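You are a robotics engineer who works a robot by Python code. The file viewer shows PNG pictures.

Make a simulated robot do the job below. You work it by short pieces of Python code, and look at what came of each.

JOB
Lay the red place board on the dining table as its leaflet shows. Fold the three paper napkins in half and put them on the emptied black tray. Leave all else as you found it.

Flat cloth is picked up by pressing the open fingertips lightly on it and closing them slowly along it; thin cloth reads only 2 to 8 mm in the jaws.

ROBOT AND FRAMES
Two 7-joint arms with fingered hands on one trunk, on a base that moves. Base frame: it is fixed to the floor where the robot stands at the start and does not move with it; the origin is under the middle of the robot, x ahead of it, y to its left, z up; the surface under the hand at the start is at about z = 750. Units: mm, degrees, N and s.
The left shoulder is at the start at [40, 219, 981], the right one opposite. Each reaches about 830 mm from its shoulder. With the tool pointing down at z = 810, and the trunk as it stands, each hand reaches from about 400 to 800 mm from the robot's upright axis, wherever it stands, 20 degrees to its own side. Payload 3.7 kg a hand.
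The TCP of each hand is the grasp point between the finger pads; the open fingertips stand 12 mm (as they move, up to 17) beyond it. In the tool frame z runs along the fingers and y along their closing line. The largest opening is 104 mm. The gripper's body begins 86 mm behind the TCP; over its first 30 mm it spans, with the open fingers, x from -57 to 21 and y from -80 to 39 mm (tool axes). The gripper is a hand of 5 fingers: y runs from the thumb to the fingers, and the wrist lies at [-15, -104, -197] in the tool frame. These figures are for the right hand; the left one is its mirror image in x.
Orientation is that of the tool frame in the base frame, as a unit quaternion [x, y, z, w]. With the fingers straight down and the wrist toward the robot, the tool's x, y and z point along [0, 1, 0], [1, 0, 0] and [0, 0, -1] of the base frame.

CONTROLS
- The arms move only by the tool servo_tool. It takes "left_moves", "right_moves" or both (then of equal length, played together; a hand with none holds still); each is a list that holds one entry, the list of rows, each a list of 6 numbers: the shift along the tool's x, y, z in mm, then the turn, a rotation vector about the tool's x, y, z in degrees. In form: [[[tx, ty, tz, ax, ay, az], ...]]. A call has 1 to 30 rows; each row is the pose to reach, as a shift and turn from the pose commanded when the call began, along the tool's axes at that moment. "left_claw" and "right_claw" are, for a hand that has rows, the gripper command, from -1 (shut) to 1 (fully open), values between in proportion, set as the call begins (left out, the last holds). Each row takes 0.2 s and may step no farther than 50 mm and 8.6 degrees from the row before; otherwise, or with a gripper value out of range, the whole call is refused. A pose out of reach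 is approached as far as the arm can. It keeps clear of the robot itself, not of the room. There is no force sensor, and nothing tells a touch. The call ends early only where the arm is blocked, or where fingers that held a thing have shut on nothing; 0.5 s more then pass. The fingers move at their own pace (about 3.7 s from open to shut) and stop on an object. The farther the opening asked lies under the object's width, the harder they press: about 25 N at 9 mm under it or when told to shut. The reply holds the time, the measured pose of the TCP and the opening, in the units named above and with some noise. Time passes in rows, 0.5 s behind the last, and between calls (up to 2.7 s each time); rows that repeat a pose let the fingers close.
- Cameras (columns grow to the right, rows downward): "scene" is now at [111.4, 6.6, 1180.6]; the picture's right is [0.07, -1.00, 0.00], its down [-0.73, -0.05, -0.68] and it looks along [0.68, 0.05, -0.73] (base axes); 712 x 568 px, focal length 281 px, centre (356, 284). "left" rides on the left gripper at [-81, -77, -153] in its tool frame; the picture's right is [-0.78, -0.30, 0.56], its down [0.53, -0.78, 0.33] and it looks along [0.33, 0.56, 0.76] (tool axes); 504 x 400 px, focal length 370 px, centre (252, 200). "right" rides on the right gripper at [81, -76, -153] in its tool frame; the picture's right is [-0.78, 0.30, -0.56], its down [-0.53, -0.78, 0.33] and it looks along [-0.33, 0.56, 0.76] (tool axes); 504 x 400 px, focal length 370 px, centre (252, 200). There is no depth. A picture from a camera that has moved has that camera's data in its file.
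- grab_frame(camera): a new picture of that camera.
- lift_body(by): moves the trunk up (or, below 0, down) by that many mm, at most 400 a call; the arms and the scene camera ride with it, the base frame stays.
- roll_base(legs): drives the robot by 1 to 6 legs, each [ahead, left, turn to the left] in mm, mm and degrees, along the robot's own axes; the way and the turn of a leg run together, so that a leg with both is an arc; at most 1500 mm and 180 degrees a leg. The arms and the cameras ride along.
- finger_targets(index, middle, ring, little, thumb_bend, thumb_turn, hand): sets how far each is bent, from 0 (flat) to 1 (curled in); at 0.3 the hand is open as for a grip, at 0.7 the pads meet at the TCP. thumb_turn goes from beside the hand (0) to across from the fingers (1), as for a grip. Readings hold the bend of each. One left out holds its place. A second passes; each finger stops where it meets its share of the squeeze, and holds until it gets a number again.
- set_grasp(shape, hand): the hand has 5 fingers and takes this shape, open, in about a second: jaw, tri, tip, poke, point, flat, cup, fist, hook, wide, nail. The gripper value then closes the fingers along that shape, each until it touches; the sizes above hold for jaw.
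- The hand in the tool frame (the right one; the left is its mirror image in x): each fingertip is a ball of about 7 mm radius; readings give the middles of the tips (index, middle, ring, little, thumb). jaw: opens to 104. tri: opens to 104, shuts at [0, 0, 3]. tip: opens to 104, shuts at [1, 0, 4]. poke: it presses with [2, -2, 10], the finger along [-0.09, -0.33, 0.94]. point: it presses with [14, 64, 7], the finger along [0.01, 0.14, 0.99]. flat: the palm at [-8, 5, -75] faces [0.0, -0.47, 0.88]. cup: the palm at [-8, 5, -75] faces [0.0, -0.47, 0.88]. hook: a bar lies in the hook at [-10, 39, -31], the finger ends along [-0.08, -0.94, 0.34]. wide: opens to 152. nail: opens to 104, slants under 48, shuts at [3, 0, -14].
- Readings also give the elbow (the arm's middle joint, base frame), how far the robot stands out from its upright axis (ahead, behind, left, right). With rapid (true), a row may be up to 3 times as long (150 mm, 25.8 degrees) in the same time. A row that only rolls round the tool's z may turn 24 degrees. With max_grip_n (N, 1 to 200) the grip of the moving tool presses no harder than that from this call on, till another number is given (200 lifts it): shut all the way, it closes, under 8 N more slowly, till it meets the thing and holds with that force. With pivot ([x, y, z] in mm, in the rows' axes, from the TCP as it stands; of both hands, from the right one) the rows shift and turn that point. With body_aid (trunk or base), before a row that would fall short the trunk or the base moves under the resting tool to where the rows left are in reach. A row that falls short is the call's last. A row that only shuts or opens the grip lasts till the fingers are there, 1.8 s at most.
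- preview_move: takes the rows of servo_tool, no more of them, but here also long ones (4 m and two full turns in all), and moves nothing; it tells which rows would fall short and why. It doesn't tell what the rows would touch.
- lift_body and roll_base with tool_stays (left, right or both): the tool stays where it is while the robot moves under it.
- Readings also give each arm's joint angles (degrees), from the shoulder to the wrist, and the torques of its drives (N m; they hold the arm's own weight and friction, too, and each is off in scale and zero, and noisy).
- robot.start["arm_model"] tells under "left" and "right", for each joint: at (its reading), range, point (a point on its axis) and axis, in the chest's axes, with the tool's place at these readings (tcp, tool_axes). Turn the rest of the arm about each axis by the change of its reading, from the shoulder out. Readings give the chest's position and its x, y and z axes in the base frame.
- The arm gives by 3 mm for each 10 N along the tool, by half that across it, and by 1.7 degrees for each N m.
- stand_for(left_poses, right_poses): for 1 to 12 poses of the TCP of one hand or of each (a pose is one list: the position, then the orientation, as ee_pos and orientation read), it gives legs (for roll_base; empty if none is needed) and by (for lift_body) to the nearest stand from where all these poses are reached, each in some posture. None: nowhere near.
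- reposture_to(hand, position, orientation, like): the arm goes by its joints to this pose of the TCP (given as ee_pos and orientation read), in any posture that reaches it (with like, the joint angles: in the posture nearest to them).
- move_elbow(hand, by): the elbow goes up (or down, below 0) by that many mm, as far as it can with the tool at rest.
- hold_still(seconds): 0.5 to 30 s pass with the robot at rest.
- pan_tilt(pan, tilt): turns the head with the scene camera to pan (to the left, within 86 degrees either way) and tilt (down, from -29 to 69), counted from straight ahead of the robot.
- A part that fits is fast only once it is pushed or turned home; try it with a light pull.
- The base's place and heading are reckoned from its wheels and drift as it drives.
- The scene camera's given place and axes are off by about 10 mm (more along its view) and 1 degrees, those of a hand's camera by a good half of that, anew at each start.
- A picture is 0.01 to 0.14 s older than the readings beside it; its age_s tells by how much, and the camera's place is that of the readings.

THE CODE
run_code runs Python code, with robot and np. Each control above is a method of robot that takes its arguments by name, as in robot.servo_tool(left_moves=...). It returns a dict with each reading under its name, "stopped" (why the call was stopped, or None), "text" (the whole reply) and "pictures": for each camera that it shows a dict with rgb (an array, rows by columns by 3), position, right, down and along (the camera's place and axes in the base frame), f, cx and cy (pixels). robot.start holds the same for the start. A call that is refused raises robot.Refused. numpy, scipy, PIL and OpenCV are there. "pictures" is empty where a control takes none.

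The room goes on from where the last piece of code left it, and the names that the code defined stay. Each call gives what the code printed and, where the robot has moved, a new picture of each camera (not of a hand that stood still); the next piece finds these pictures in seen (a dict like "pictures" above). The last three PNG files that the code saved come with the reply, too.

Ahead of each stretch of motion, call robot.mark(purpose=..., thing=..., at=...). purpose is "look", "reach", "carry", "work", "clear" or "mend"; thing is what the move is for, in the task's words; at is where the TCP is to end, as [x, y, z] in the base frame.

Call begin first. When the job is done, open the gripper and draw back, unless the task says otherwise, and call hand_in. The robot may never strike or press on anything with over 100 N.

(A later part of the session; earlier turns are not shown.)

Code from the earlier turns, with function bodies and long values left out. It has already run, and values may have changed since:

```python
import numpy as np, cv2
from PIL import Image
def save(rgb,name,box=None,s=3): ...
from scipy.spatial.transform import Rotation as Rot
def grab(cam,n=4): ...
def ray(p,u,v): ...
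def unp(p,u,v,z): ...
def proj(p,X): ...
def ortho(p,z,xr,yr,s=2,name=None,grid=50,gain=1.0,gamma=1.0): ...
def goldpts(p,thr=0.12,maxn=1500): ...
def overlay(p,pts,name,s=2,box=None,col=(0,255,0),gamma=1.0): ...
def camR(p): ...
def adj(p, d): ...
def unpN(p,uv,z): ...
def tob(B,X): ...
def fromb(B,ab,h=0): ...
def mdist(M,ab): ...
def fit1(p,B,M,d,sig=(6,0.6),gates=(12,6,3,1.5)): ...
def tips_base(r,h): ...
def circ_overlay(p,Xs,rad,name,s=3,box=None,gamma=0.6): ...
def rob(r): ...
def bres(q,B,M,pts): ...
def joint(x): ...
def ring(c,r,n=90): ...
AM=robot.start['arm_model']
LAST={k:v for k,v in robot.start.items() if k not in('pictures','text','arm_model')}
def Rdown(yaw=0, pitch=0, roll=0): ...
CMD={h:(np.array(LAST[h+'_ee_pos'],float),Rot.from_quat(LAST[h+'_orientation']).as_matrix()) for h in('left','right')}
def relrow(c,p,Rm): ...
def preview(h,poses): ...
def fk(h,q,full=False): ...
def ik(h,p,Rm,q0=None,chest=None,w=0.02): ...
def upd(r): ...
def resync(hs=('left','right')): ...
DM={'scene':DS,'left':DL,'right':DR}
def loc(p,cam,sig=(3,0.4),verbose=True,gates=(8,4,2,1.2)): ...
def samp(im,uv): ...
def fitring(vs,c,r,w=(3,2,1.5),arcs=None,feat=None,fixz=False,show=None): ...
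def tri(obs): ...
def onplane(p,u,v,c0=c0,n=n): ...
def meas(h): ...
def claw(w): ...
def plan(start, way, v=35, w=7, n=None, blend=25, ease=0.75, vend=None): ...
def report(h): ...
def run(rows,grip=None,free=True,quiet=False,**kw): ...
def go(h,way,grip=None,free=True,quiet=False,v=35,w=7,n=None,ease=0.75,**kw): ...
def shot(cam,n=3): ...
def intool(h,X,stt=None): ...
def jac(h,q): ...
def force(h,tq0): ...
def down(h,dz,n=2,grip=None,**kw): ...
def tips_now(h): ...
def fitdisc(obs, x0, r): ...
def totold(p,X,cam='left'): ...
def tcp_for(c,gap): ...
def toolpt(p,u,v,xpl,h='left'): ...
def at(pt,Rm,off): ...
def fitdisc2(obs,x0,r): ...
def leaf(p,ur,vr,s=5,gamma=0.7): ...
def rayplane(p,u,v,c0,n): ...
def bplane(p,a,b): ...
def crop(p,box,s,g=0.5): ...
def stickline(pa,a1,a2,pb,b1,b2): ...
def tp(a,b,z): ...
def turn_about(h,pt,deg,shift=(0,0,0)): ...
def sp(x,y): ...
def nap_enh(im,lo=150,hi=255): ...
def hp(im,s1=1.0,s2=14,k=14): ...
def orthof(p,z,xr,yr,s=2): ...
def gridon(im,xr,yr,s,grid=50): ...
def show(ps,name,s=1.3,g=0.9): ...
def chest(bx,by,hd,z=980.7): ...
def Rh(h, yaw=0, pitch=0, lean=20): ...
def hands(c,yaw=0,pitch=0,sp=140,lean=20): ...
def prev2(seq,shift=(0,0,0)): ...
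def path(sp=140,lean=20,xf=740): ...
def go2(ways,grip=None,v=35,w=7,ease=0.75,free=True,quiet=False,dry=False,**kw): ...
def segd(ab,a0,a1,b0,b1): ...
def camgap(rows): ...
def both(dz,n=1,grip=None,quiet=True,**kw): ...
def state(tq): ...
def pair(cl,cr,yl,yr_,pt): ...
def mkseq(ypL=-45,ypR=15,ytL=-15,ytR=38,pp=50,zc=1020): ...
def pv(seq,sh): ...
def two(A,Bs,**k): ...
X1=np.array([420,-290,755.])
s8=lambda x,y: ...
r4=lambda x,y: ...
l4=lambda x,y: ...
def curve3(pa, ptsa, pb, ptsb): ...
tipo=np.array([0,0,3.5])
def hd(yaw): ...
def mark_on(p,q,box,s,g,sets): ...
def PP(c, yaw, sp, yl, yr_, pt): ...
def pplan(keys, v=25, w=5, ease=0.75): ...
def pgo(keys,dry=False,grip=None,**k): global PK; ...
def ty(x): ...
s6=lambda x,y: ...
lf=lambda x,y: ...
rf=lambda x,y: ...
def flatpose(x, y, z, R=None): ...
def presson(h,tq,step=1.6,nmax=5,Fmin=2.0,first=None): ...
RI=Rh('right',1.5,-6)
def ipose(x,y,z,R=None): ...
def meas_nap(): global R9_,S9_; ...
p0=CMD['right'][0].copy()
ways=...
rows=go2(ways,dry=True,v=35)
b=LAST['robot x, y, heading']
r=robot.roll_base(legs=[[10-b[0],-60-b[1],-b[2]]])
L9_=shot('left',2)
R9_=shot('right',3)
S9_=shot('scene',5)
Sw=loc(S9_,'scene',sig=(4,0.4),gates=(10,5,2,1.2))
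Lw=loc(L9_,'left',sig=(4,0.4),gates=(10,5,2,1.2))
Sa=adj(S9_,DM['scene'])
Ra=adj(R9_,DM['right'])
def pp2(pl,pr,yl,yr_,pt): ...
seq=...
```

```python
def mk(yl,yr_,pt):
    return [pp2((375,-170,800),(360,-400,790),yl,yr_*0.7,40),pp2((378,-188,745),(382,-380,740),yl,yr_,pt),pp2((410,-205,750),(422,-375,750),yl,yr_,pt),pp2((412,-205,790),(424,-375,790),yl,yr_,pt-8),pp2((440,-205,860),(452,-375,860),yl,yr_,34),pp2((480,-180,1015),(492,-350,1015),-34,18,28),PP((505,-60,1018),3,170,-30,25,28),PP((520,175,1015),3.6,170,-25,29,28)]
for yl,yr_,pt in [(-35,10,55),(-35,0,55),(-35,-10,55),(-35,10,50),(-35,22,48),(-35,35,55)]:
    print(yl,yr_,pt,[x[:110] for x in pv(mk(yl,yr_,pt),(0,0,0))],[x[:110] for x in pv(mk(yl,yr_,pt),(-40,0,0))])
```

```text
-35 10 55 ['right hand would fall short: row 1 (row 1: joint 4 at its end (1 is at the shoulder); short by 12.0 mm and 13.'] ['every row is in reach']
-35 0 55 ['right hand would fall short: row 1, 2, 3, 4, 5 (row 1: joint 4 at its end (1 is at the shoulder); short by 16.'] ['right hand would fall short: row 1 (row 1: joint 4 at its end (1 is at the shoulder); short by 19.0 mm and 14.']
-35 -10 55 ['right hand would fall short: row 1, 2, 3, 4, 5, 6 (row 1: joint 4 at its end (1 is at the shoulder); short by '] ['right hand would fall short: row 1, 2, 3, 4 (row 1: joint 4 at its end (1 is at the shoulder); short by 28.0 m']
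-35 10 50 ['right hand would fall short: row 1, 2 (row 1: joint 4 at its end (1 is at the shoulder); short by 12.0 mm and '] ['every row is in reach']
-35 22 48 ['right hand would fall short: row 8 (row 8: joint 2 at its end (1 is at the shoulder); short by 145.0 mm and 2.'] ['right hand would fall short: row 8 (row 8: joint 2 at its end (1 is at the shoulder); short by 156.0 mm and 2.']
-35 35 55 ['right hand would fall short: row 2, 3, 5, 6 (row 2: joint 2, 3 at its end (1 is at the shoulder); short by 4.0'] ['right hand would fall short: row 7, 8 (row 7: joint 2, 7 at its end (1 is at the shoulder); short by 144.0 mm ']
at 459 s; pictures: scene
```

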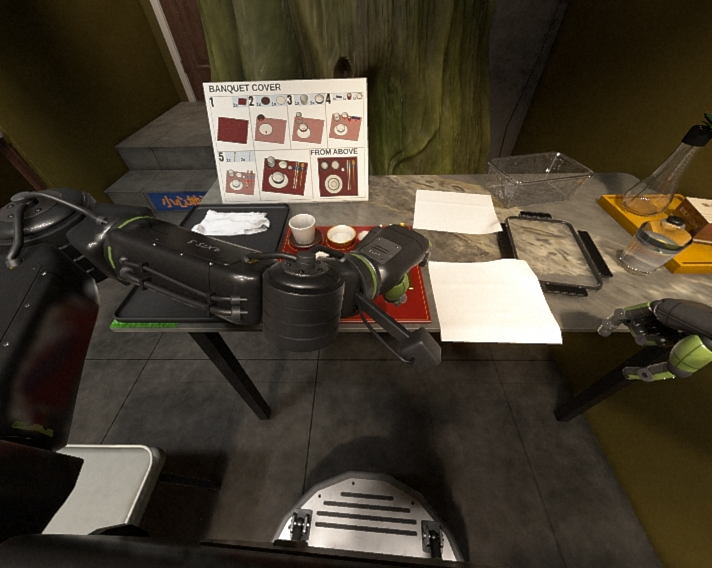

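```python
yl,yr_,pt=-35,10,55
cl=np.array([408,-202.5,751.]); cr=np.array([420.5,-378,743.])
H1=pp2((372,-165,810),(378,-402,795),yl,8,42); H2=pp2(cl+[-30,17,-6],cr+[-33,-5,-2],yl,yr_,pt); H3=pp2(cl+[0,0,-4],cr,yl,yr_,pt)
ways={h:[(H1[h][0],H1[h][1],20),(H2[h][0],H2[h][1],16)] for h in H1}
rows=go2(ways,dry=True,w=5.5); print(camgap(rows))
print(pv([H1,H2,H3]+mk(yl,yr_,pt)[3:],(0,0,0)))
```

```text
12 ['every row is in reach']
181.41009471991248
['right hand would fall short: row 8 (row 8: joint 2 at its end (1 is at the shoulder); short by 145.0 mm and 2.0 degrees; another posture of the arm reaches the last pose; with body_aid the robot looks for a place from which the ro']
at 459 s; pictures: scene
```

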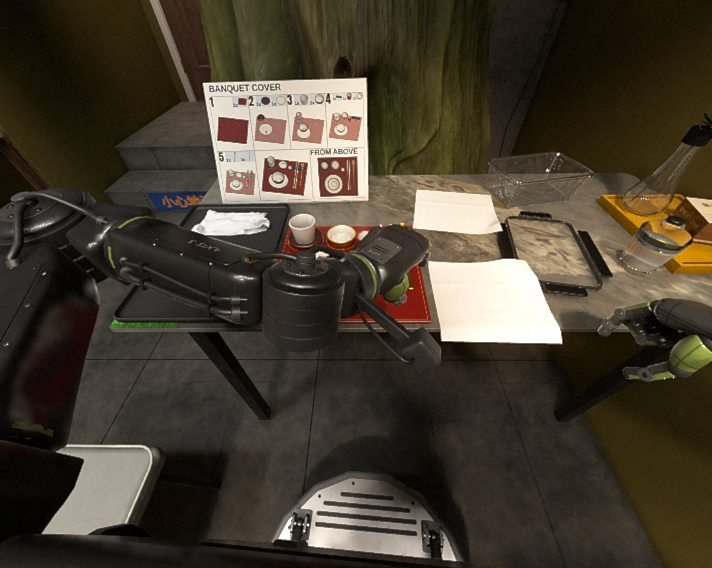

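```python
robot.mark(purpose='reach',thing='paper napkin (second, near corners)',at=[float(x) for x in H3['right'][0]])
run(rows,{'left':claw(40),'right':claw(40)})
for h in ['left','right']: print(LAST[h+'_width'],tips_base(LAST,h)[[0,4]].round(1),LAST[h+'_elbow'])
L9_=shot('left',2); R9_=shot('right',2); S9_=shot('scene',2)
Ra=adj(R9_,DM['right']); La=adj(L9_,DM['left'])
edge=np.array([[396,-185,746],[397.5,-207,745],[403,-295,742],[408,-378,739],[409.4,-400,738.1]])
tab=np.array([[417.5,-173,752],[420,-207,752],[426,-290,752],[431,-378,752],[433,-410,752]])
a=mark_on(L9_,La,(160,0,500,400),2.4,0.7,[(edge,(255,0,0)),(tab,(0,255,0)),(tips_base(LAST,'left')[[0,4]],(0,128,255))])
b=mark_on(R9_,Ra,(0,0,340,400),2.4,0.7,[(edge,(255,0,0)),(tab,(0,255,0)),(tips_base(LAST,'right')[[0,4]],(0,128,255))])
Image.fromarray(np.hstack([a,b])).save('a.png')
```

```text
left pos [ 375.5 -183.9  747. ] err [-0.2 -0.  -0. ] [0.  0.  0.2] w 41.3 bend [0.54, 0.93, 0.95, 0.96, 0.54, 1.0]
   q [65.7, 12.2, -117.0, 123.4, -40.8, -86.3, 101.1] tq [12.29, -1.23, 4.75, 2.75, -1.18, -0.19, 0.18]
right pos [ 384.5 -383.9  743. ] err [-0.2 -0.4 -0. ] [-0.1 -0.3 -0. ] w 41.7 bend [0.54, 0.93, 0.95, 0.96, 0.54, 1.0]
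   q [1.9, 95.3, -64.5, 132.0, 99.2, 65.5, -36.6] tq [3.74, 10.29, 3.57, 2.95, -0.56, 0.86, -0.02]
41.3 [[ 390.4 -194.3  767.1]
 [ 364.4 -176.4  722.7]] [333.9, 209.1, 843.0]
41.7 [[ 403.1 -380.7  763.2]
 [ 370.5 -387.   717.9]] [63.2, -597.1, 992.1]
at 464 s; pictures: scene, right, left, a.png
```

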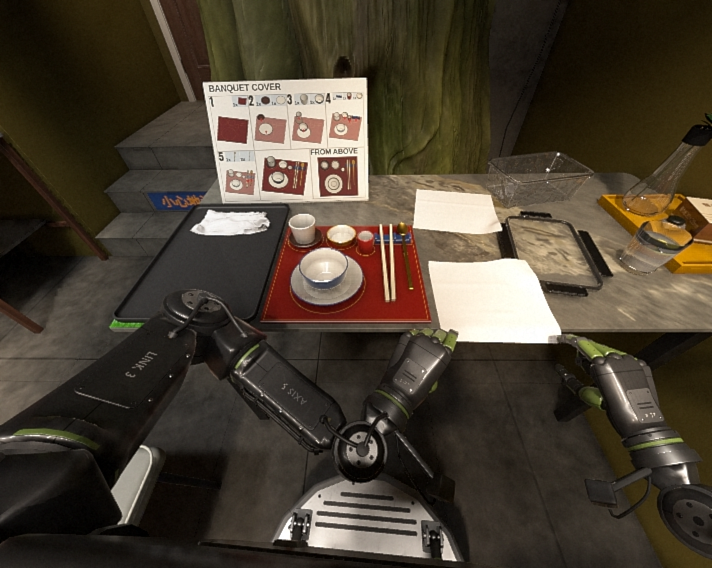

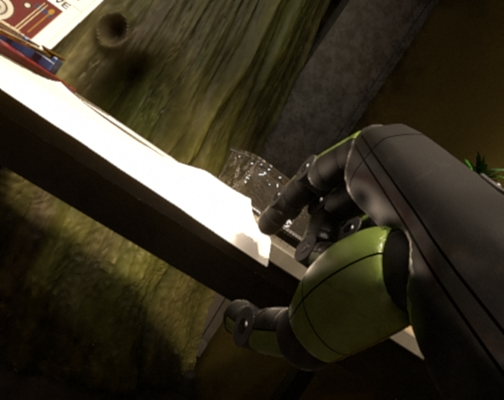

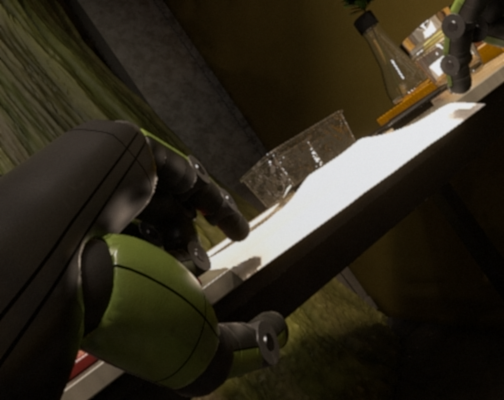

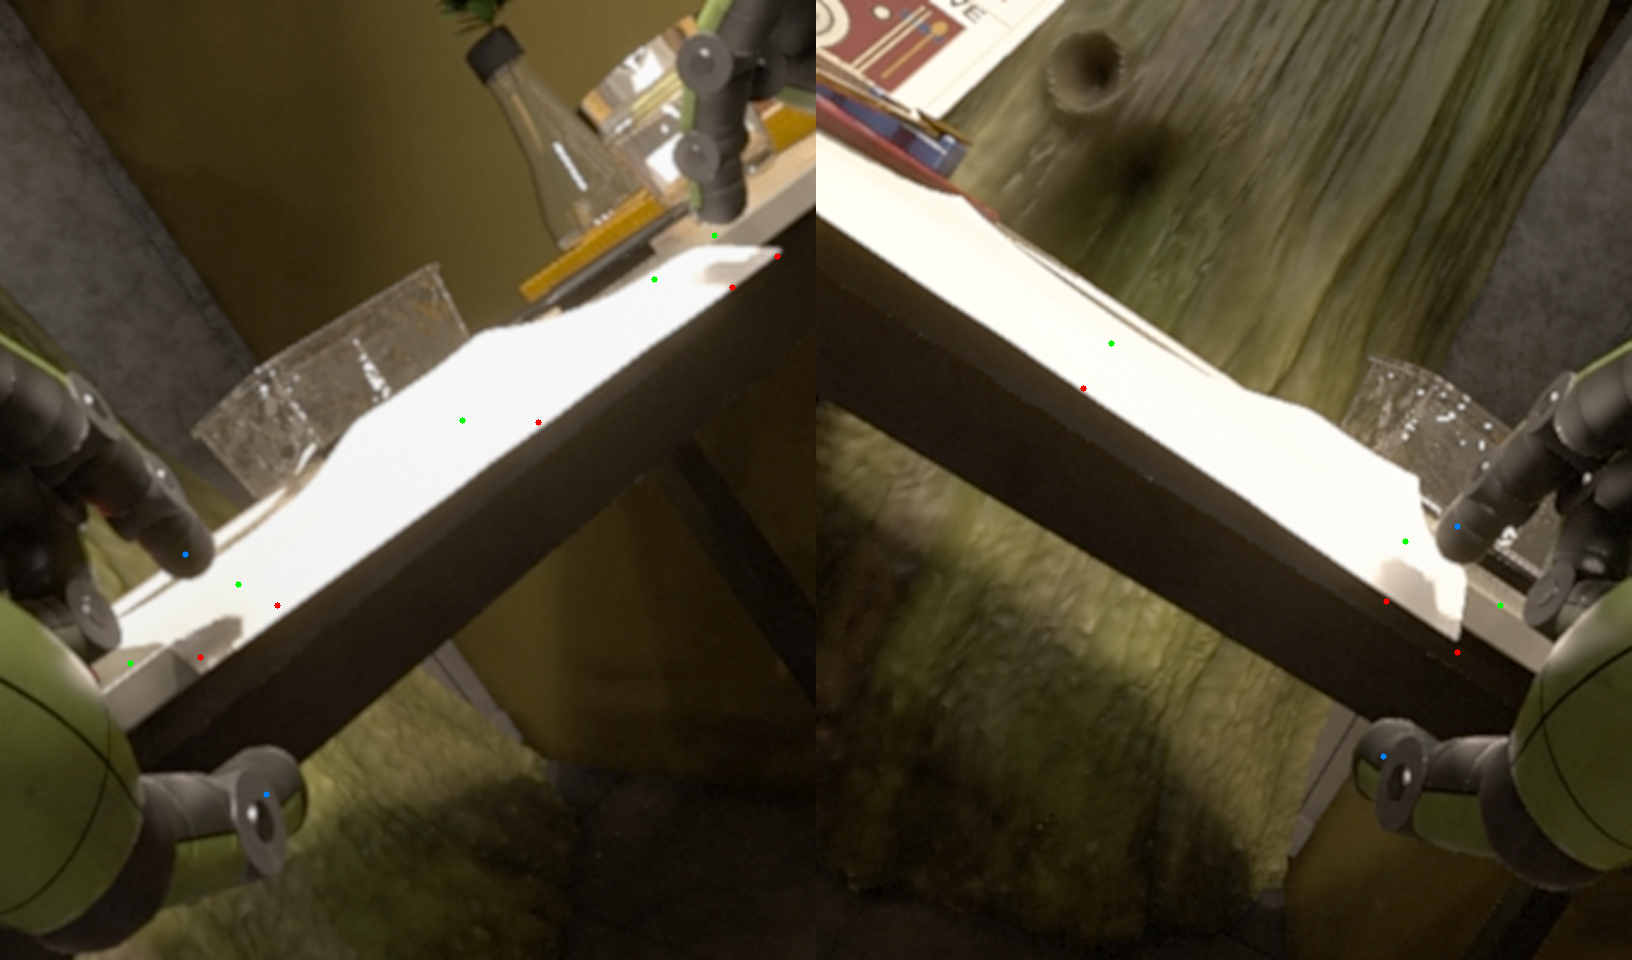

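```python
cr=np.array([420.5,-378,746.]); H3=pp2(cl+[0,0,-3],cr,yl,yr_,pt)
go2({h:[(H3[h][0],H3[h][1],8)] for h in H3},grip={'left':claw(34),'right':claw(32)},free=False)
for h in ['left','right']: print(LAST[h+'_width'],tips_base(LAST,h)[[0,4]].round(1),LAST[h+'_elbow'])
L9_=shot('left',2); R9_=shot('right',2)
Image.fromarray(np.hstack([crop(L9_,(130,130,380,400),3.2,0.7),crop(R9_,(130,130,380,400),3.2,0.7)])).save('a.png')
```

```text
left pos [ 406.4 -200.6  749.9] err [ 0.7  0.3 -0.1] [0.1 0.1 0.3] w 30.8 bend [0.56, 0.93, 0.95, 0.96, 0.58, 1.0]
   q [67.6, 11.0, -114.4, 118.0, -37.6, -81.4, 103.3] tq [13.18, -1.05, 5.51, 2.81, -1.16, -0.21, 0.13]
right pos [ 418.1 -378.8  748.1] err [ 0.4 -0.3  0.1] [-0.3 -0.2  0. ] w 28.9 bend [0.57, 0.93, 0.95, 0.96, 0.59, 1.0]
   q [5.4, 91.8, -60.1, 130.0, 104.4, 58.7, -39.3] tq [3.89, 10.1, 3.77, 3.12, -0.64, 0.97, -0.05]
30.8 [[ 420.5 -210.6  768.1]
 [ 397.5 -194.2  729.3]] [339.9, 201.8, 853.8]
28.9 [[ 434.2 -375.8  764.3]
 [ 407.2 -381.1  726.9]] [64.9, -596.9, 975.0]
at 465 s; pictures: scene, right, left, a.png
```

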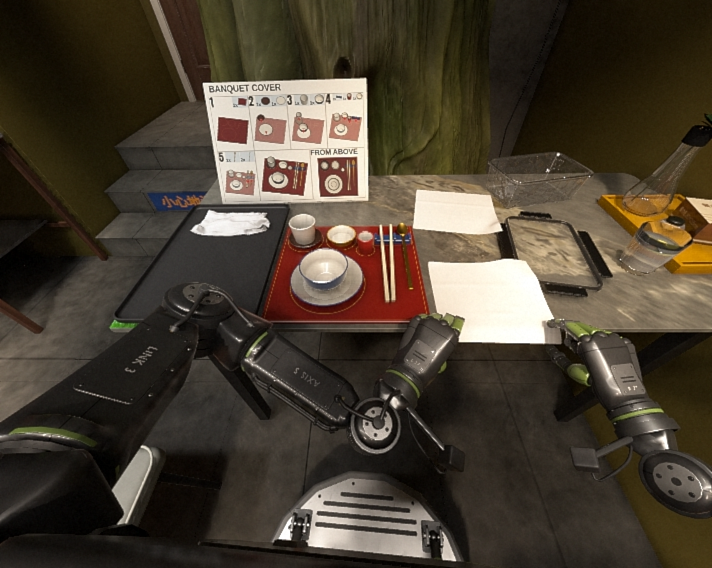

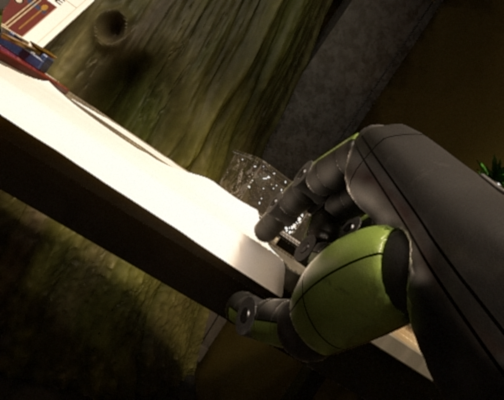

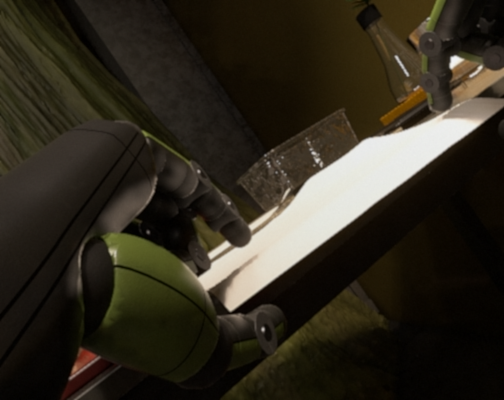

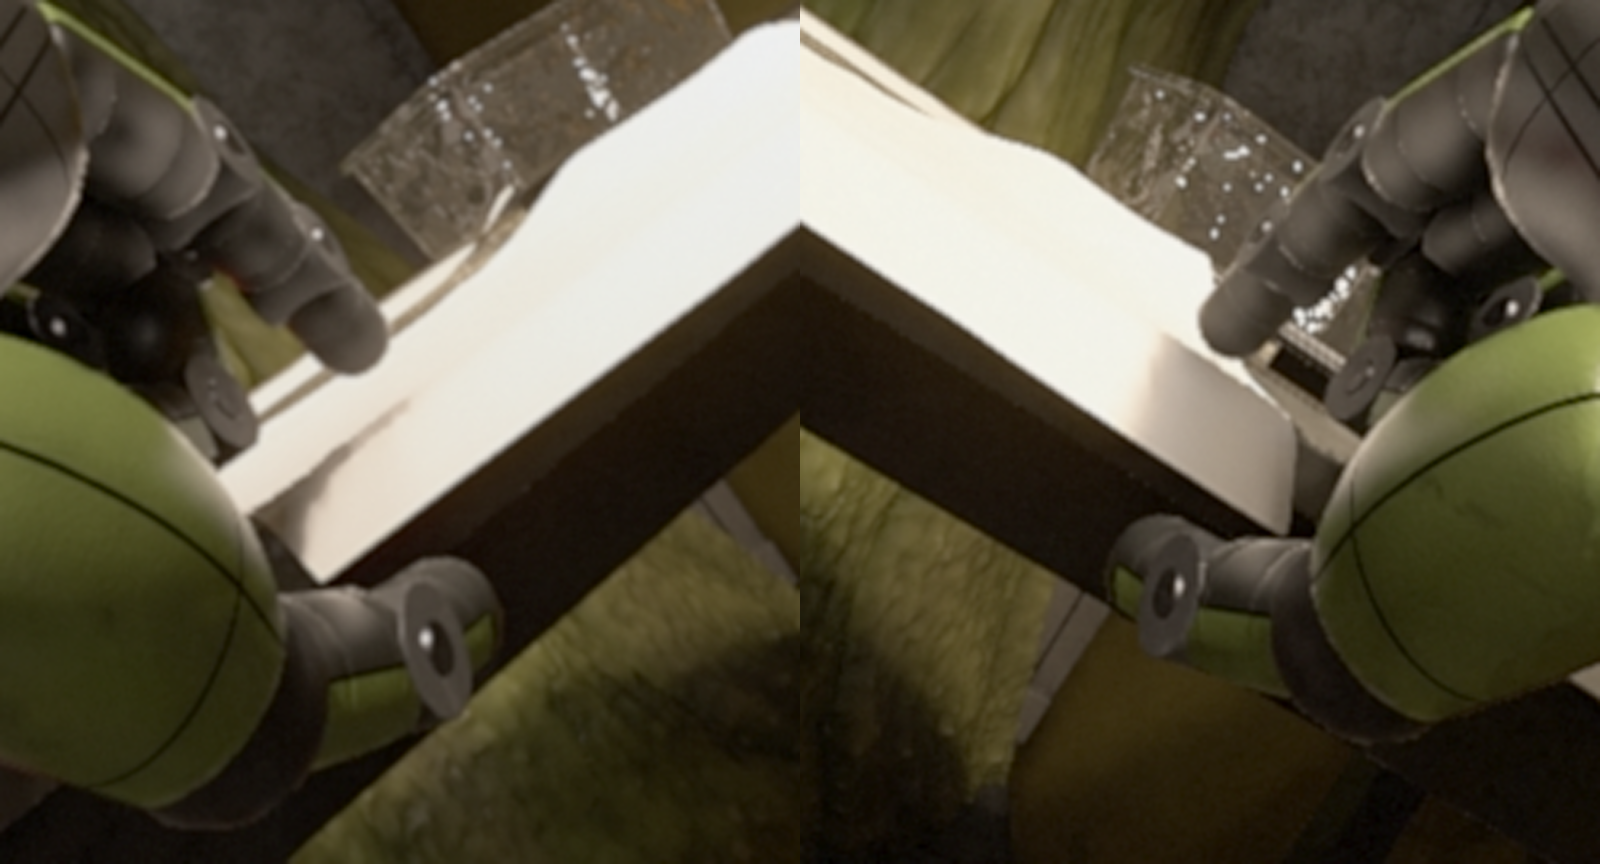

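```python
cl2=cl+[0.5,0,1]; cr2=np.array([421.5,-378,753.5]); H4=pp2(cl2,cr2,yl,yr_,pt)
rows={h:[(CMD[h][0]+(H4[h][0]-CMD[h][0])*s,H4[h][1]) for s in [0.1,0.35,0.7,1,1,1,1]] for h in H4}
run(rows,{'left':-1,'right':-1},free=False,max_grip_n=12)
for h in ['left','right']: print(LAST[h+'_width'],tips_base(LAST,h)[[0,4]].round(1),LAST[h+'_elbow'])
L9_=shot('left',2); R9_=shot('right',2)
Image.fromarray(np.hstack([crop(L9_,(130,130,380,400),3.2,0.7),crop(R9_,(130,130,380,400),3.2,0.7)])).save('a.png')
```

```text
left pos [ 406.2 -200.5  753.9] err [ 0.   0.4 -0.1] [0.1 0.2 0.1] w 0.0 bend [0.68, 1.0, 1.0, 1.0, 0.7, 1.0]
   q [67.9, 11.1, -113.9, 118.5, -37.1, -81.4, 102.8] tq [12.91, -0.87, 5.14, 2.5, -1.11, -0.26, 0.2]
right pos [ 419.1 -378.9  755.3] err [ 0.4 -0.4 -0.2] [-0.3 -0.2  0. ] w 0.0 bend [0.65, 1.0, 1.0, 1.0, 0.7, 1.0]
   q [5.8, 92.9, -59.6, 131.0, 105.4, 58.4, -39.4] tq [3.65, 9.56, 4.16, 2.48, -0.6, 0.84, -0.09]
0.0 [[ 410.8 -205.9  755. ]
 [ 407.3 -199.6  746.9]] [340.0, 203.0, 856.0]
0.0 [[ 428.5 -373.7  760.8]
 [ 421.  -377.4  752.7]] [65.1, -597.0, 982.2]
at 471 s; pictures: scene, right, left, a.png
```

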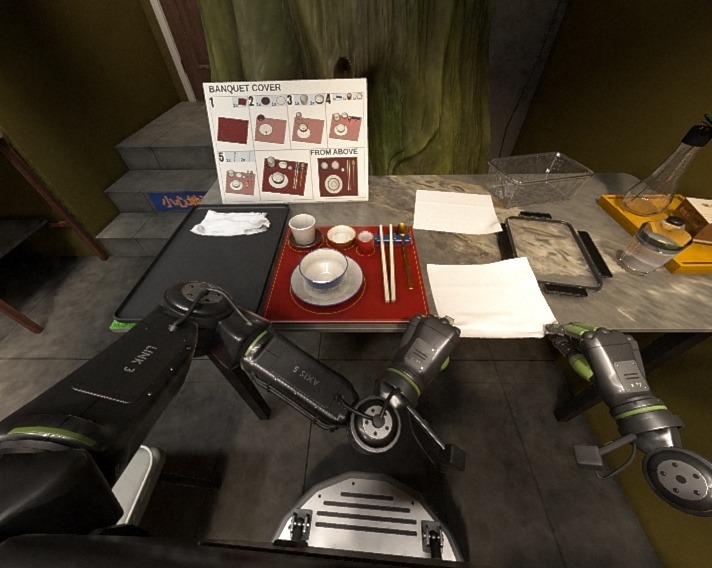

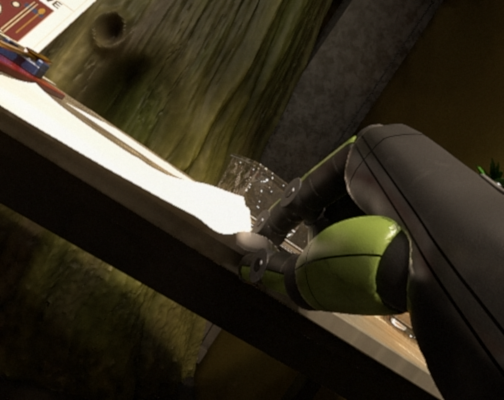

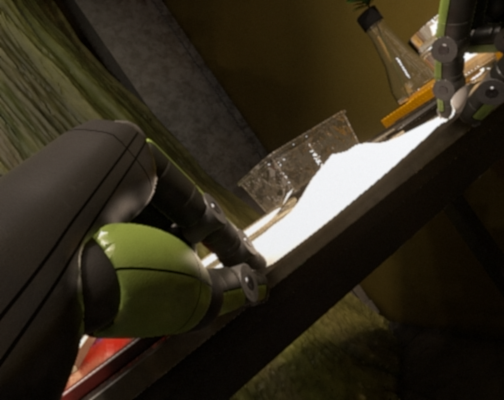

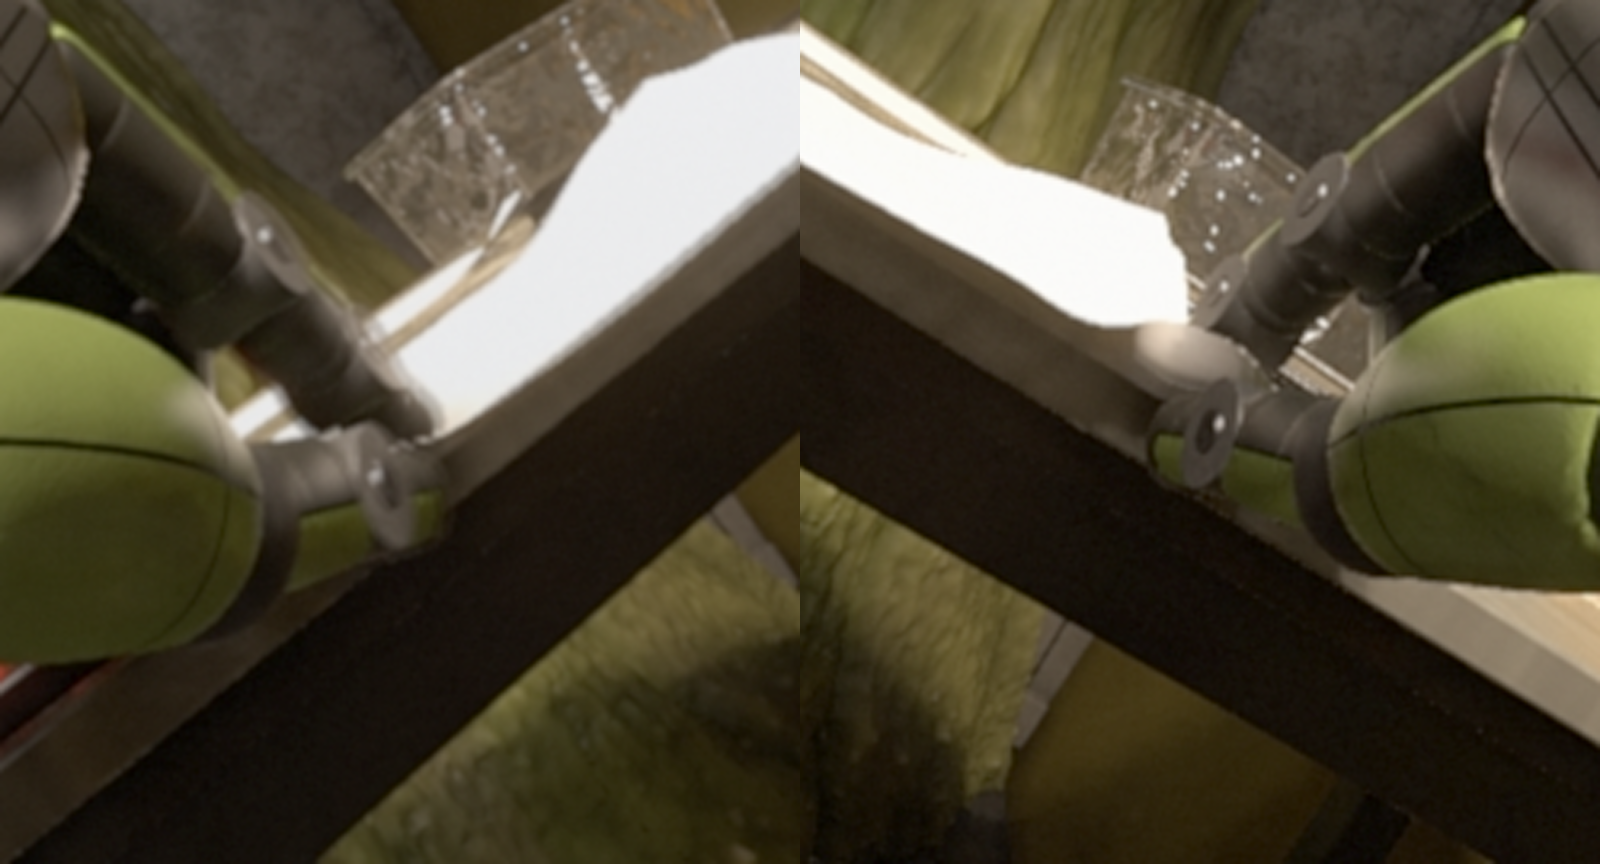

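```python
print(LAST['left_fingertips'],LAST['right_fingertips'])
c=(cl2+cr2)/2; dv=cl2-cr2; PK=[c[0],c[1],c[2],np.degrees(np.arctan2(-dv[0],dv[1])),np.linalg.norm(dv),yl,yr_,pt]; print(np.round(PK,1))
SP=float(PK[4]); cy=c[1]
def pvk(keys,step=2):
    rows=pplan([PK]+keys,v=30); n=len(rows['left']); idx=list(range(step-1,n-1,step))+[n-1]
    t=robot.preview_move(**{h+'_moves':[[relrow(CMD[h],*rows[h][i]) for i in idx]] for h in rows})['text']
    return n,[x[:150] for x in t.split('\n') if 'fingertips' not in x]
tail=[[505,-60,1018,3.6,SP,-30,25,28],[520,175,1015,3.6,SP,-25,29,28]]
V={'a':[[418,cy,785,4,SP,-35,10,52],[440,cy,860,4,SP,-35,15,38],[480,cy+25,1015,4,SP,-34,21,28]],
   'b':[[418,cy,785,4,SP,-35,10,52],[480,cy,850,4,SP,-35,10,36],[520,cy+15,930,4,SP,-35,15,28],[520,cy+25,1015,4,SP,-34,21,28]],
   'c':[[418,cy,785,4,SP,-35,10,50],[490,cy+20,840,4,SP,-35,20,40],[540,cy+30,920,4,SP,-35,25,35],[540,cy+60,1015,4,SP,-34,25,30]],
   'd':[[425,cy,785,4,SP,-35,5,45],[480,cy,850,4,SP,-35,0,25],[520,cy+15,930,4,SP,-35,5,20],[520,cy+25,1015,4,SP,-34,12,22]]}
for k,v in V.items(): print(k,pvk(v+tail))
```

```text
[[-1.8, 4.9, 5.0], [8.8, -2.8, -57.7], [25.4, -3.7, -66.2], [37.0, -6.2, -70.6], [1.4, -5.5, 4.4]] [[3.5, 10.3, 5.2], [-7.6, -2.3, -59.1], [-24.7, -5.0, -65.3], [-36.6, -5.1, -69.9], [1.2, -0.9, 3.2]]
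[ 415.  -290.2  752.8    4.2  176.   -35.    10.    55. ]
a (26, ['right hand would fall short: row 11, 12, 13 (row 11: joint 2 at its end (1 is at the shoulder); short by 47.0 mm and 1.0 degrees; another posture of t'])
b (27, ['right hand would fall short: row 11, 12, 13, 14 (row 11: joint 2 at its end (1 is at the shoulder); short by 18.0 mm and 0.0 degrees; another posture '])
c (26, ['right hand would fall short: row 11, 12, 13 (row 11: joint 2 at its end (1 is at the shoulder); short by 46.0 mm and 1.0 degrees; another posture of t'])
d (28, ['right hand would fall short: row 4, 5, 6, 7, 8, 9, 10, 11, 12, 13, 14 (row 4: joint 2, 5 at its end (1 is at the shoulder); short by 36.0 mm and 4.0 d'])
at 475 s; pictures: scene
```

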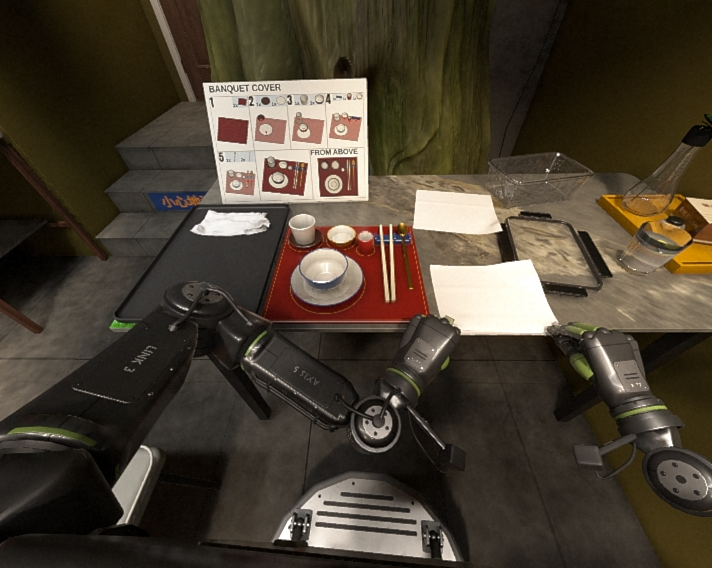

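```python
import inspect
for k,v in LAST.items(): print(k, v)
ps={c:shot(c,2) for c in ['scene','left','right']}
show([ps['scene']],'a.png',2,1.0)
show([ps['left'],ps['right']],'b.png',2,1.0)
```

```text
stopped None
time_s 468.9
left_ee_pos [406.2, -200.5, 753.9]
left_orientation [0.787, 0.411, 0.213, 0.408]
left_width 0.0
left_shape tip
left_bend [0.68, 1.0, 1.0, 1.0, 0.7, 1.0]
left_fingertips [[-1.8, 4.9, 5.0], [8.8, -2.8, -57.7], [25.4, -3.7, -66.2], [37.0, -6.2, -70.6], [1.4, -5.5, 4.4]]
left_joint angles [67.9, 11.1, -113.9, 118.5, -37.1, -81.4, 102.8]
left_joint torques [12.91, -0.87, 5.14, 2.5, -1.11, -0.26, 0.2]
left_elbow [340.0, 203.0, 856.0]
right_ee_pos [419.1, -378.9, 755.3]
right_orientation [0.569, 0.68, 0.353, 0.299]
right_width 0.0
right_shape tip
right_bend [0.65, 1.0, 1.0, 1.0, 0.7, 1.0]
right_fingertips [[3.5, 10.3, 5.2], [-7.6, -2.3, -59.1], [-24.7, -5.0, -65.3], [-36.6, -5.1, -69.9], [1.2, -0.9, 3.2]]
right_joint angles [5.8, 92.9, -59.6, 131.0, 105.4, 58.4, -39.4]
right_joint torques [3.65, 9.56, 4.16, 2.48, -0.6, 0.84, -0.09]
right_elbow [65.1, -597.0, 982.2]
trunk travel left (down, up) [-218.0, 254.0]
robot x, y, heading [11.5, -60.6, 0.2]
stands out [420.0, 430.0, 330.0, 610.0]
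chest position [12.6, -62.7, 981.1]
chest axes [[1.0, 0.0038, 0.0], [-0.0038, 1.0, 0.0019], [0.0, -0.0019, 1.0]]
head pan, tilt [4.1, 46.9]
left joints allow a turn about the tool's z of [160.0, -90.0]
stopped in row 4 (left hand) the held thing left the tool; the commanded pose is now the measured one
right joints allow a turn about the tool's z of [60.0, -160.0]
stopped in row 3 (right hand) the held thing left the tool; the commanded pose is now the measured one
stopped in row 2 (left hand) the held thing left the tool; the commanded pose is now the measured one
at 475 s; pictures: a.png
```

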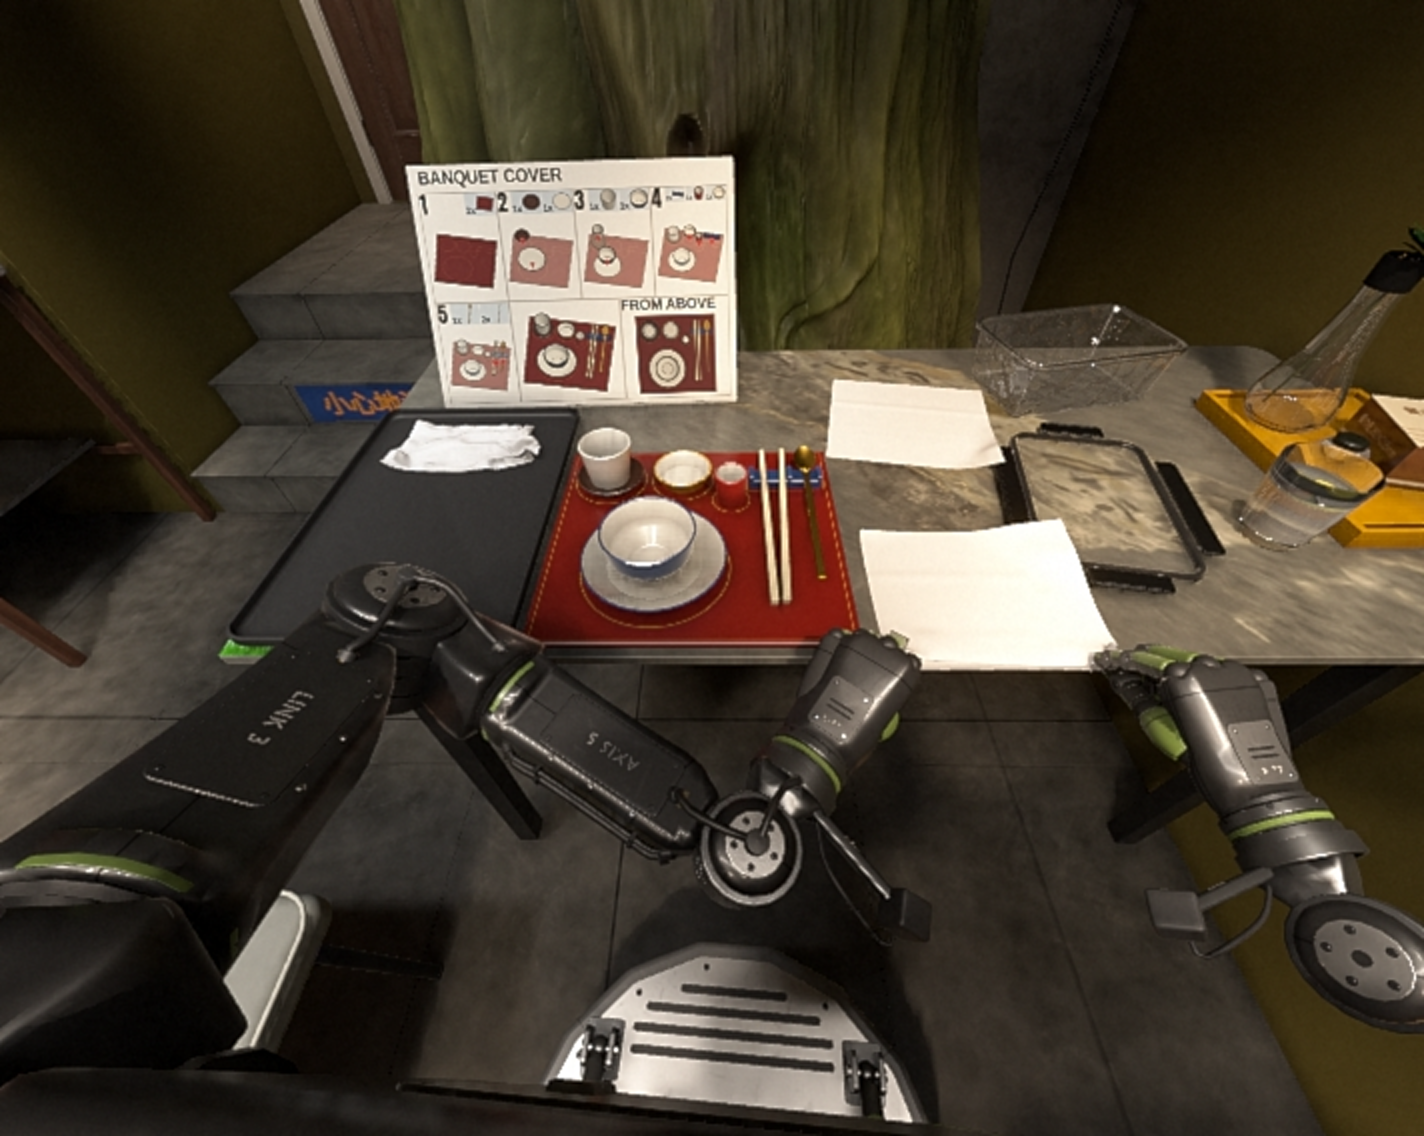

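View /tmp/b.png

```text
The path /tmp/b.png does not exist. Please provide a valid path.
```

```python
print(AM['right']['range'], AM['left']['range'])
im=np.hstack([cv2.resize(np.clip(ps[c]['rgb'],0,255).astype(np.uint8),None,fx=1.8,fy=1.8,interpolation=cv2.INTER_CUBIC) for c in ['left','right']]); Image.fromarray(im).save('b2.png')
```

```text
[[-66.0, 170.0], [-23.0, 147.0], [-147.0, 147.0], [2.0, 144.0], [-164.0, 164.0], [-115.0, 115.0], [-172.0, 172.0]] [[-66.0, 170.0], [-23.0, 147.0], [-147.0, 147.0], [2.0, 144.0], [-164.0, 164.0], [-115.0, 115.0], [-172.0, 172.0]]
at 475 s; pictures: b2.png
```

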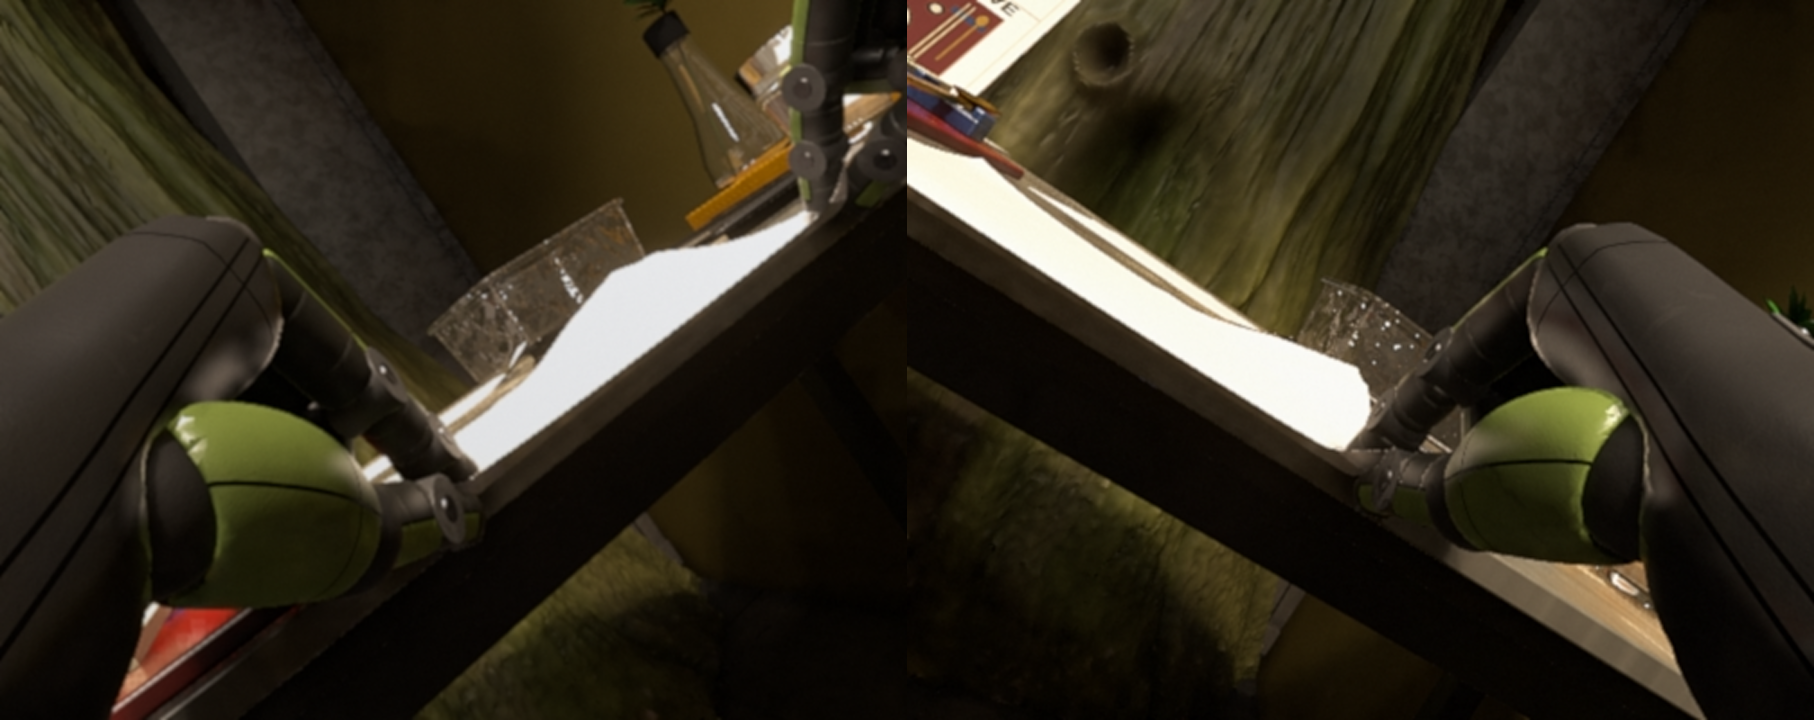

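```python
def selfm(h,p,Rm,q0,step=6,n=60):
    C=np.array(LAST['chest axes']).T; c=np.array(LAST['chest position']); pc=C.T@(np.array(p)-c); Rc=C.T@Rm
    def f(q):
        a,b=fk(h,q); return np.r_[a-pc,300*Rot.from_matrix(Rc.T@b).as_rotvec()]
    def J(q): return np.stack([(f(q+1e-3*np.eye(7)[i])-f(q))/1e-3 for i in range(7)],1)
    def proj_(q):
        for _ in range(30):
            e=f(q)
            if np.linalg.norm(e)<0.01: break
            d=np.linalg.pinv(J(q))@e; q=q-d*min(1,10/np.abs(d).max())
        return q
    q0=proj_(np.array(q0,float)); rg=np.array(AM[h]['range']); out={}
    for s in (1,-1):
        q=q0.copy(); d0=np.linalg.svd(J(q))[2][-1]*s; L=[]
        for k in range(n):
            d=np.linalg.svd(J(q))[2][-1]; d=d if d@d0>0 else -d; d0=d; q=proj_(q+step*d)
            if (q<rg[:,0]).any() or (q>rg[:,1]).any(): break
            L.append(q)
        out[s]=L
    Q=out[-1][::-1]+[q0]+out[1]
    return [(q.round(0),(C@fk(h,q,True)[2][3]+c).round(0)) for q in Q]
for q,e in selfm('right',*CMD['right'],LAST['right_joint angles'],step=12): print(q,e)
print()
H=PP([440,-290,860],4,SP,-35,15,38)
for q,e in selfm('right',*H['right'],LAST['right_joint angles'],step=12): print(q,e)
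```

```text
[  92.   94. -143.  131.  105.   53.  -41.] [  44. -599.  964.]
[  83.   93. -135.  131.  105.   54.  -41.] [  48. -599.  967.]
[  75.   93. -126.  131.  105.   55.  -40.] [  50. -600.  969.]
[  66.   93. -118.  131.  105.   55.  -40.] [  52. -600.  971.]
[  57.   92. -110.  131.  105.   56.  -40.] [  54. -600.  972.]
[  49.   92. -101.  131.  105.   56.  -40.] [  56. -600.  973.]
[ 40.  92. -93. 131. 105.  56. -40.] [  57. -600.  975.]
[ 32.  92. -85. 131. 105.  57. -40.] [  59. -600.  976.]
[ 23.  92. -76. 131. 106.  57. -40.] [  60. -600.  977.]
[ 14.  93. -68. 131. 106.  58. -40.] [  62. -600.  978.]
[  6.  93. -59. 131. 106.  58. -39.] [  64. -600.  979.]
[ -3.  93. -51. 131. 106.  59. -39.] [  66. -599.  981.]
[-11.  93. -43. 131. 106.  59. -39.] [  69. -599.  983.]
[-20.  94. -35. 131. 106.  60. -39.] [  73. -599.  986.]
[-29.  95. -27. 131. 106.  62. -38.] [  79. -599.  990.]
[-37.  98. -20. 131. 107.  64. -37.] [  90. -597.  998.]
[-45. 102. -15. 131. 108.  69. -36.] [ 110. -593. 1010.]
[-51. 108. -13. 131. 110.  75. -33.] [ 139. -584. 1026.]
[-55. 115. -13. 131. 112.  83. -30.] [ 173. -570. 1040.]
[-59. 123. -14. 131. 115.  90. -27.] [ 207. -551. 1052.]
[-62. 130. -15. 131. 118.  97. -23.] [ 239. -527. 1058.]
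[-65. 137. -17. 131. 122. 104. -19.] [ 269. -500. 1061.]

[ 29. 110. -46. 138. 161.  21. -64.] [  20. -586. 1069.]
[ 23. 112. -43. 138. 155.  22. -57.] [  25. -582. 1082.]
[ 18. 114. -39. 138. 149.  24. -49.] [  31. -577. 1097.]
[ 13. 117. -36. 138. 143.  26. -41.] [  39. -571. 1114.]
[  8. 120. -34. 138. 138.  29. -34.] [  49. -562. 1132.]
[  3. 125. -32. 138. 133.  33. -26.] [  62. -549. 1153.]
[ -2. 130. -31. 138. 129.  37. -19.] [  78. -533. 1174.]
[ -7. 135. -30. 138. 126.  43. -12.] [  98. -513. 1195.]
[-12. 141. -31. 138. 124.  49.  -6.] [ 121. -488. 1213.]
at 475 s; pictures: none, as the robot has not moved
```

```python
def simq(h,keys,q0,v=15):
    rows=pplan([PK]+keys,v=v)[h]; q=np.array(q0,float); out=[]
    for p,Rm in rows:
        q,e=ik(h,p,Rm,q,w=0.05); out.append((p.round(0),q,e))
    return out
for nm in ['a','b']:
  for q0 in ([83,93,-135,131,105,54,-41],):
    o=simq('right',V[nm]+tail,q0)
    print(nm,q0)
    for x in o[::3]: print('  ',*x)
```

```text
a [83, 93, -135, 131, 105, 54, -41]
   [ 419. -379.  760.] [  84.   94. -134.  132.  106.   52.  -42.] 0.0
   [ 426. -379.  803.] [  87.  102. -121.  138.  126.   34.  -55.] 0.0
   [ 439. -379.  847.] [ 59. 104. -77. 139. 162.  23. -75.] 0.2
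   [ 451. -374.  890.] [ 17. 117. -32. 136. 162.  18. -56.] 0.0
   [ 463. -367.  934.] [ 12. 127. -20. 132. 162.  10. -44.] 0.0
   [ 474. -360.  977.] [ 10. 133. -12. 126. 162.   1. -35.] 0.0
   [ 485. -350. 1016.] [  8. 138.  -5. 119. 162.  -9. -29.] 0.0
   [ 490. -307. 1019.] [  3. 143.   0. 121. 162.  -4. -23.] 0.0
   [ 496. -262. 1019.] [ -1. 145.   9. 122.  90.  -5.  53.] 0.8
   [ 501. -217. 1020.] [ -9. 141.  23. 122.  73. -16.  72.] 0.0
   [ 506. -172. 1021.] [-16. 145.  32. 121.  67. -20.  81.] 0.0
   [ 510. -128. 1021.] [-26. 145.  47. 119.  67. -31.  80.] 0.0
   [ 513.  -83. 1020.] [-44. 145.  69. 116.  64. -46.  76.] 0.0
   [ 516.  -37. 1020.] [-63. 145.  90. 115.  59. -58.  69.] 23.4
   [ 519.    8. 1019.] [-64. 145.  90. 116.  56. -54.  71.] 59.8
   [ 522.   53. 1019.] [-64. 145.  88. 116.  54. -50.  73.] 97.0
   [ 524.   86. 1018.] [-64. 145.  87. 116.  53. -47.  74.] 125.4
b [83, 93, -135, 131, 105, 54, -41]
   [ 419. -379.  760.] [  84.   94. -134.  132.  106.   52.  -42.] 0.0
   [ 433. -378.  799.] [  87.  100. -122.  137.  127.   37.  -55.] 0.0
   [ 464. -378.  832.] [ 47.  98. -68. 136. 162.  31. -75.] 0.8
   [ 491. -376.  867.] [ -8. 121. -13. 132. 162.  28. -48.] 0.0
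   [ 511. -368.  907.] [ -9. 132.  -8. 125. 162.  18. -36.] 0.0
   [ 525. -362.  948.] [ -7. 137.  -4. 119. 162.   6. -31.] 0.0
   [ 525. -357.  993.] [ -3. 137.  -1. 114. 162.  -4. -30.] 0.0
   [ 523. -335. 1018.] [ -2. 139.   2. 113. 162.  -8. -27.] 0.0
   [ 520. -290. 1019.] [ -4. 145.   6. 117. 160.  -3. -19.] 0.1
   [ 516. -245. 1020.] [ -8. 142.  18. 119.  81. -10.  61.] 0.1
   [ 513. -201. 1020.] [-14. 143.  28. 120.  71. -17.  74.] 0.0
   [ 510. -156. 1021.] [-19. 145.  38. 120.  67. -24.  80.] 0.0
   [ 511. -111. 1021.] [-31. 145.  54. 118.  66. -35.  79.] 0.0
   [ 514.  -66. 1020.] [-59. 145.  87. 114.  61. -59.  69.] 0.7
   [ 517.  -22. 1019.] [-63. 145.  90. 115.  58. -57.  70.] 36.1
   [ 520.   23. 1019.] [-64. 145.  89. 116.  56. -53.  71.] 72.5
   [ 523.   68. 1018.] [-64. 145.  88. 116.  54. -48.  73.] 109.7
at 475 s; pictures: none, as the robot has not moved
```

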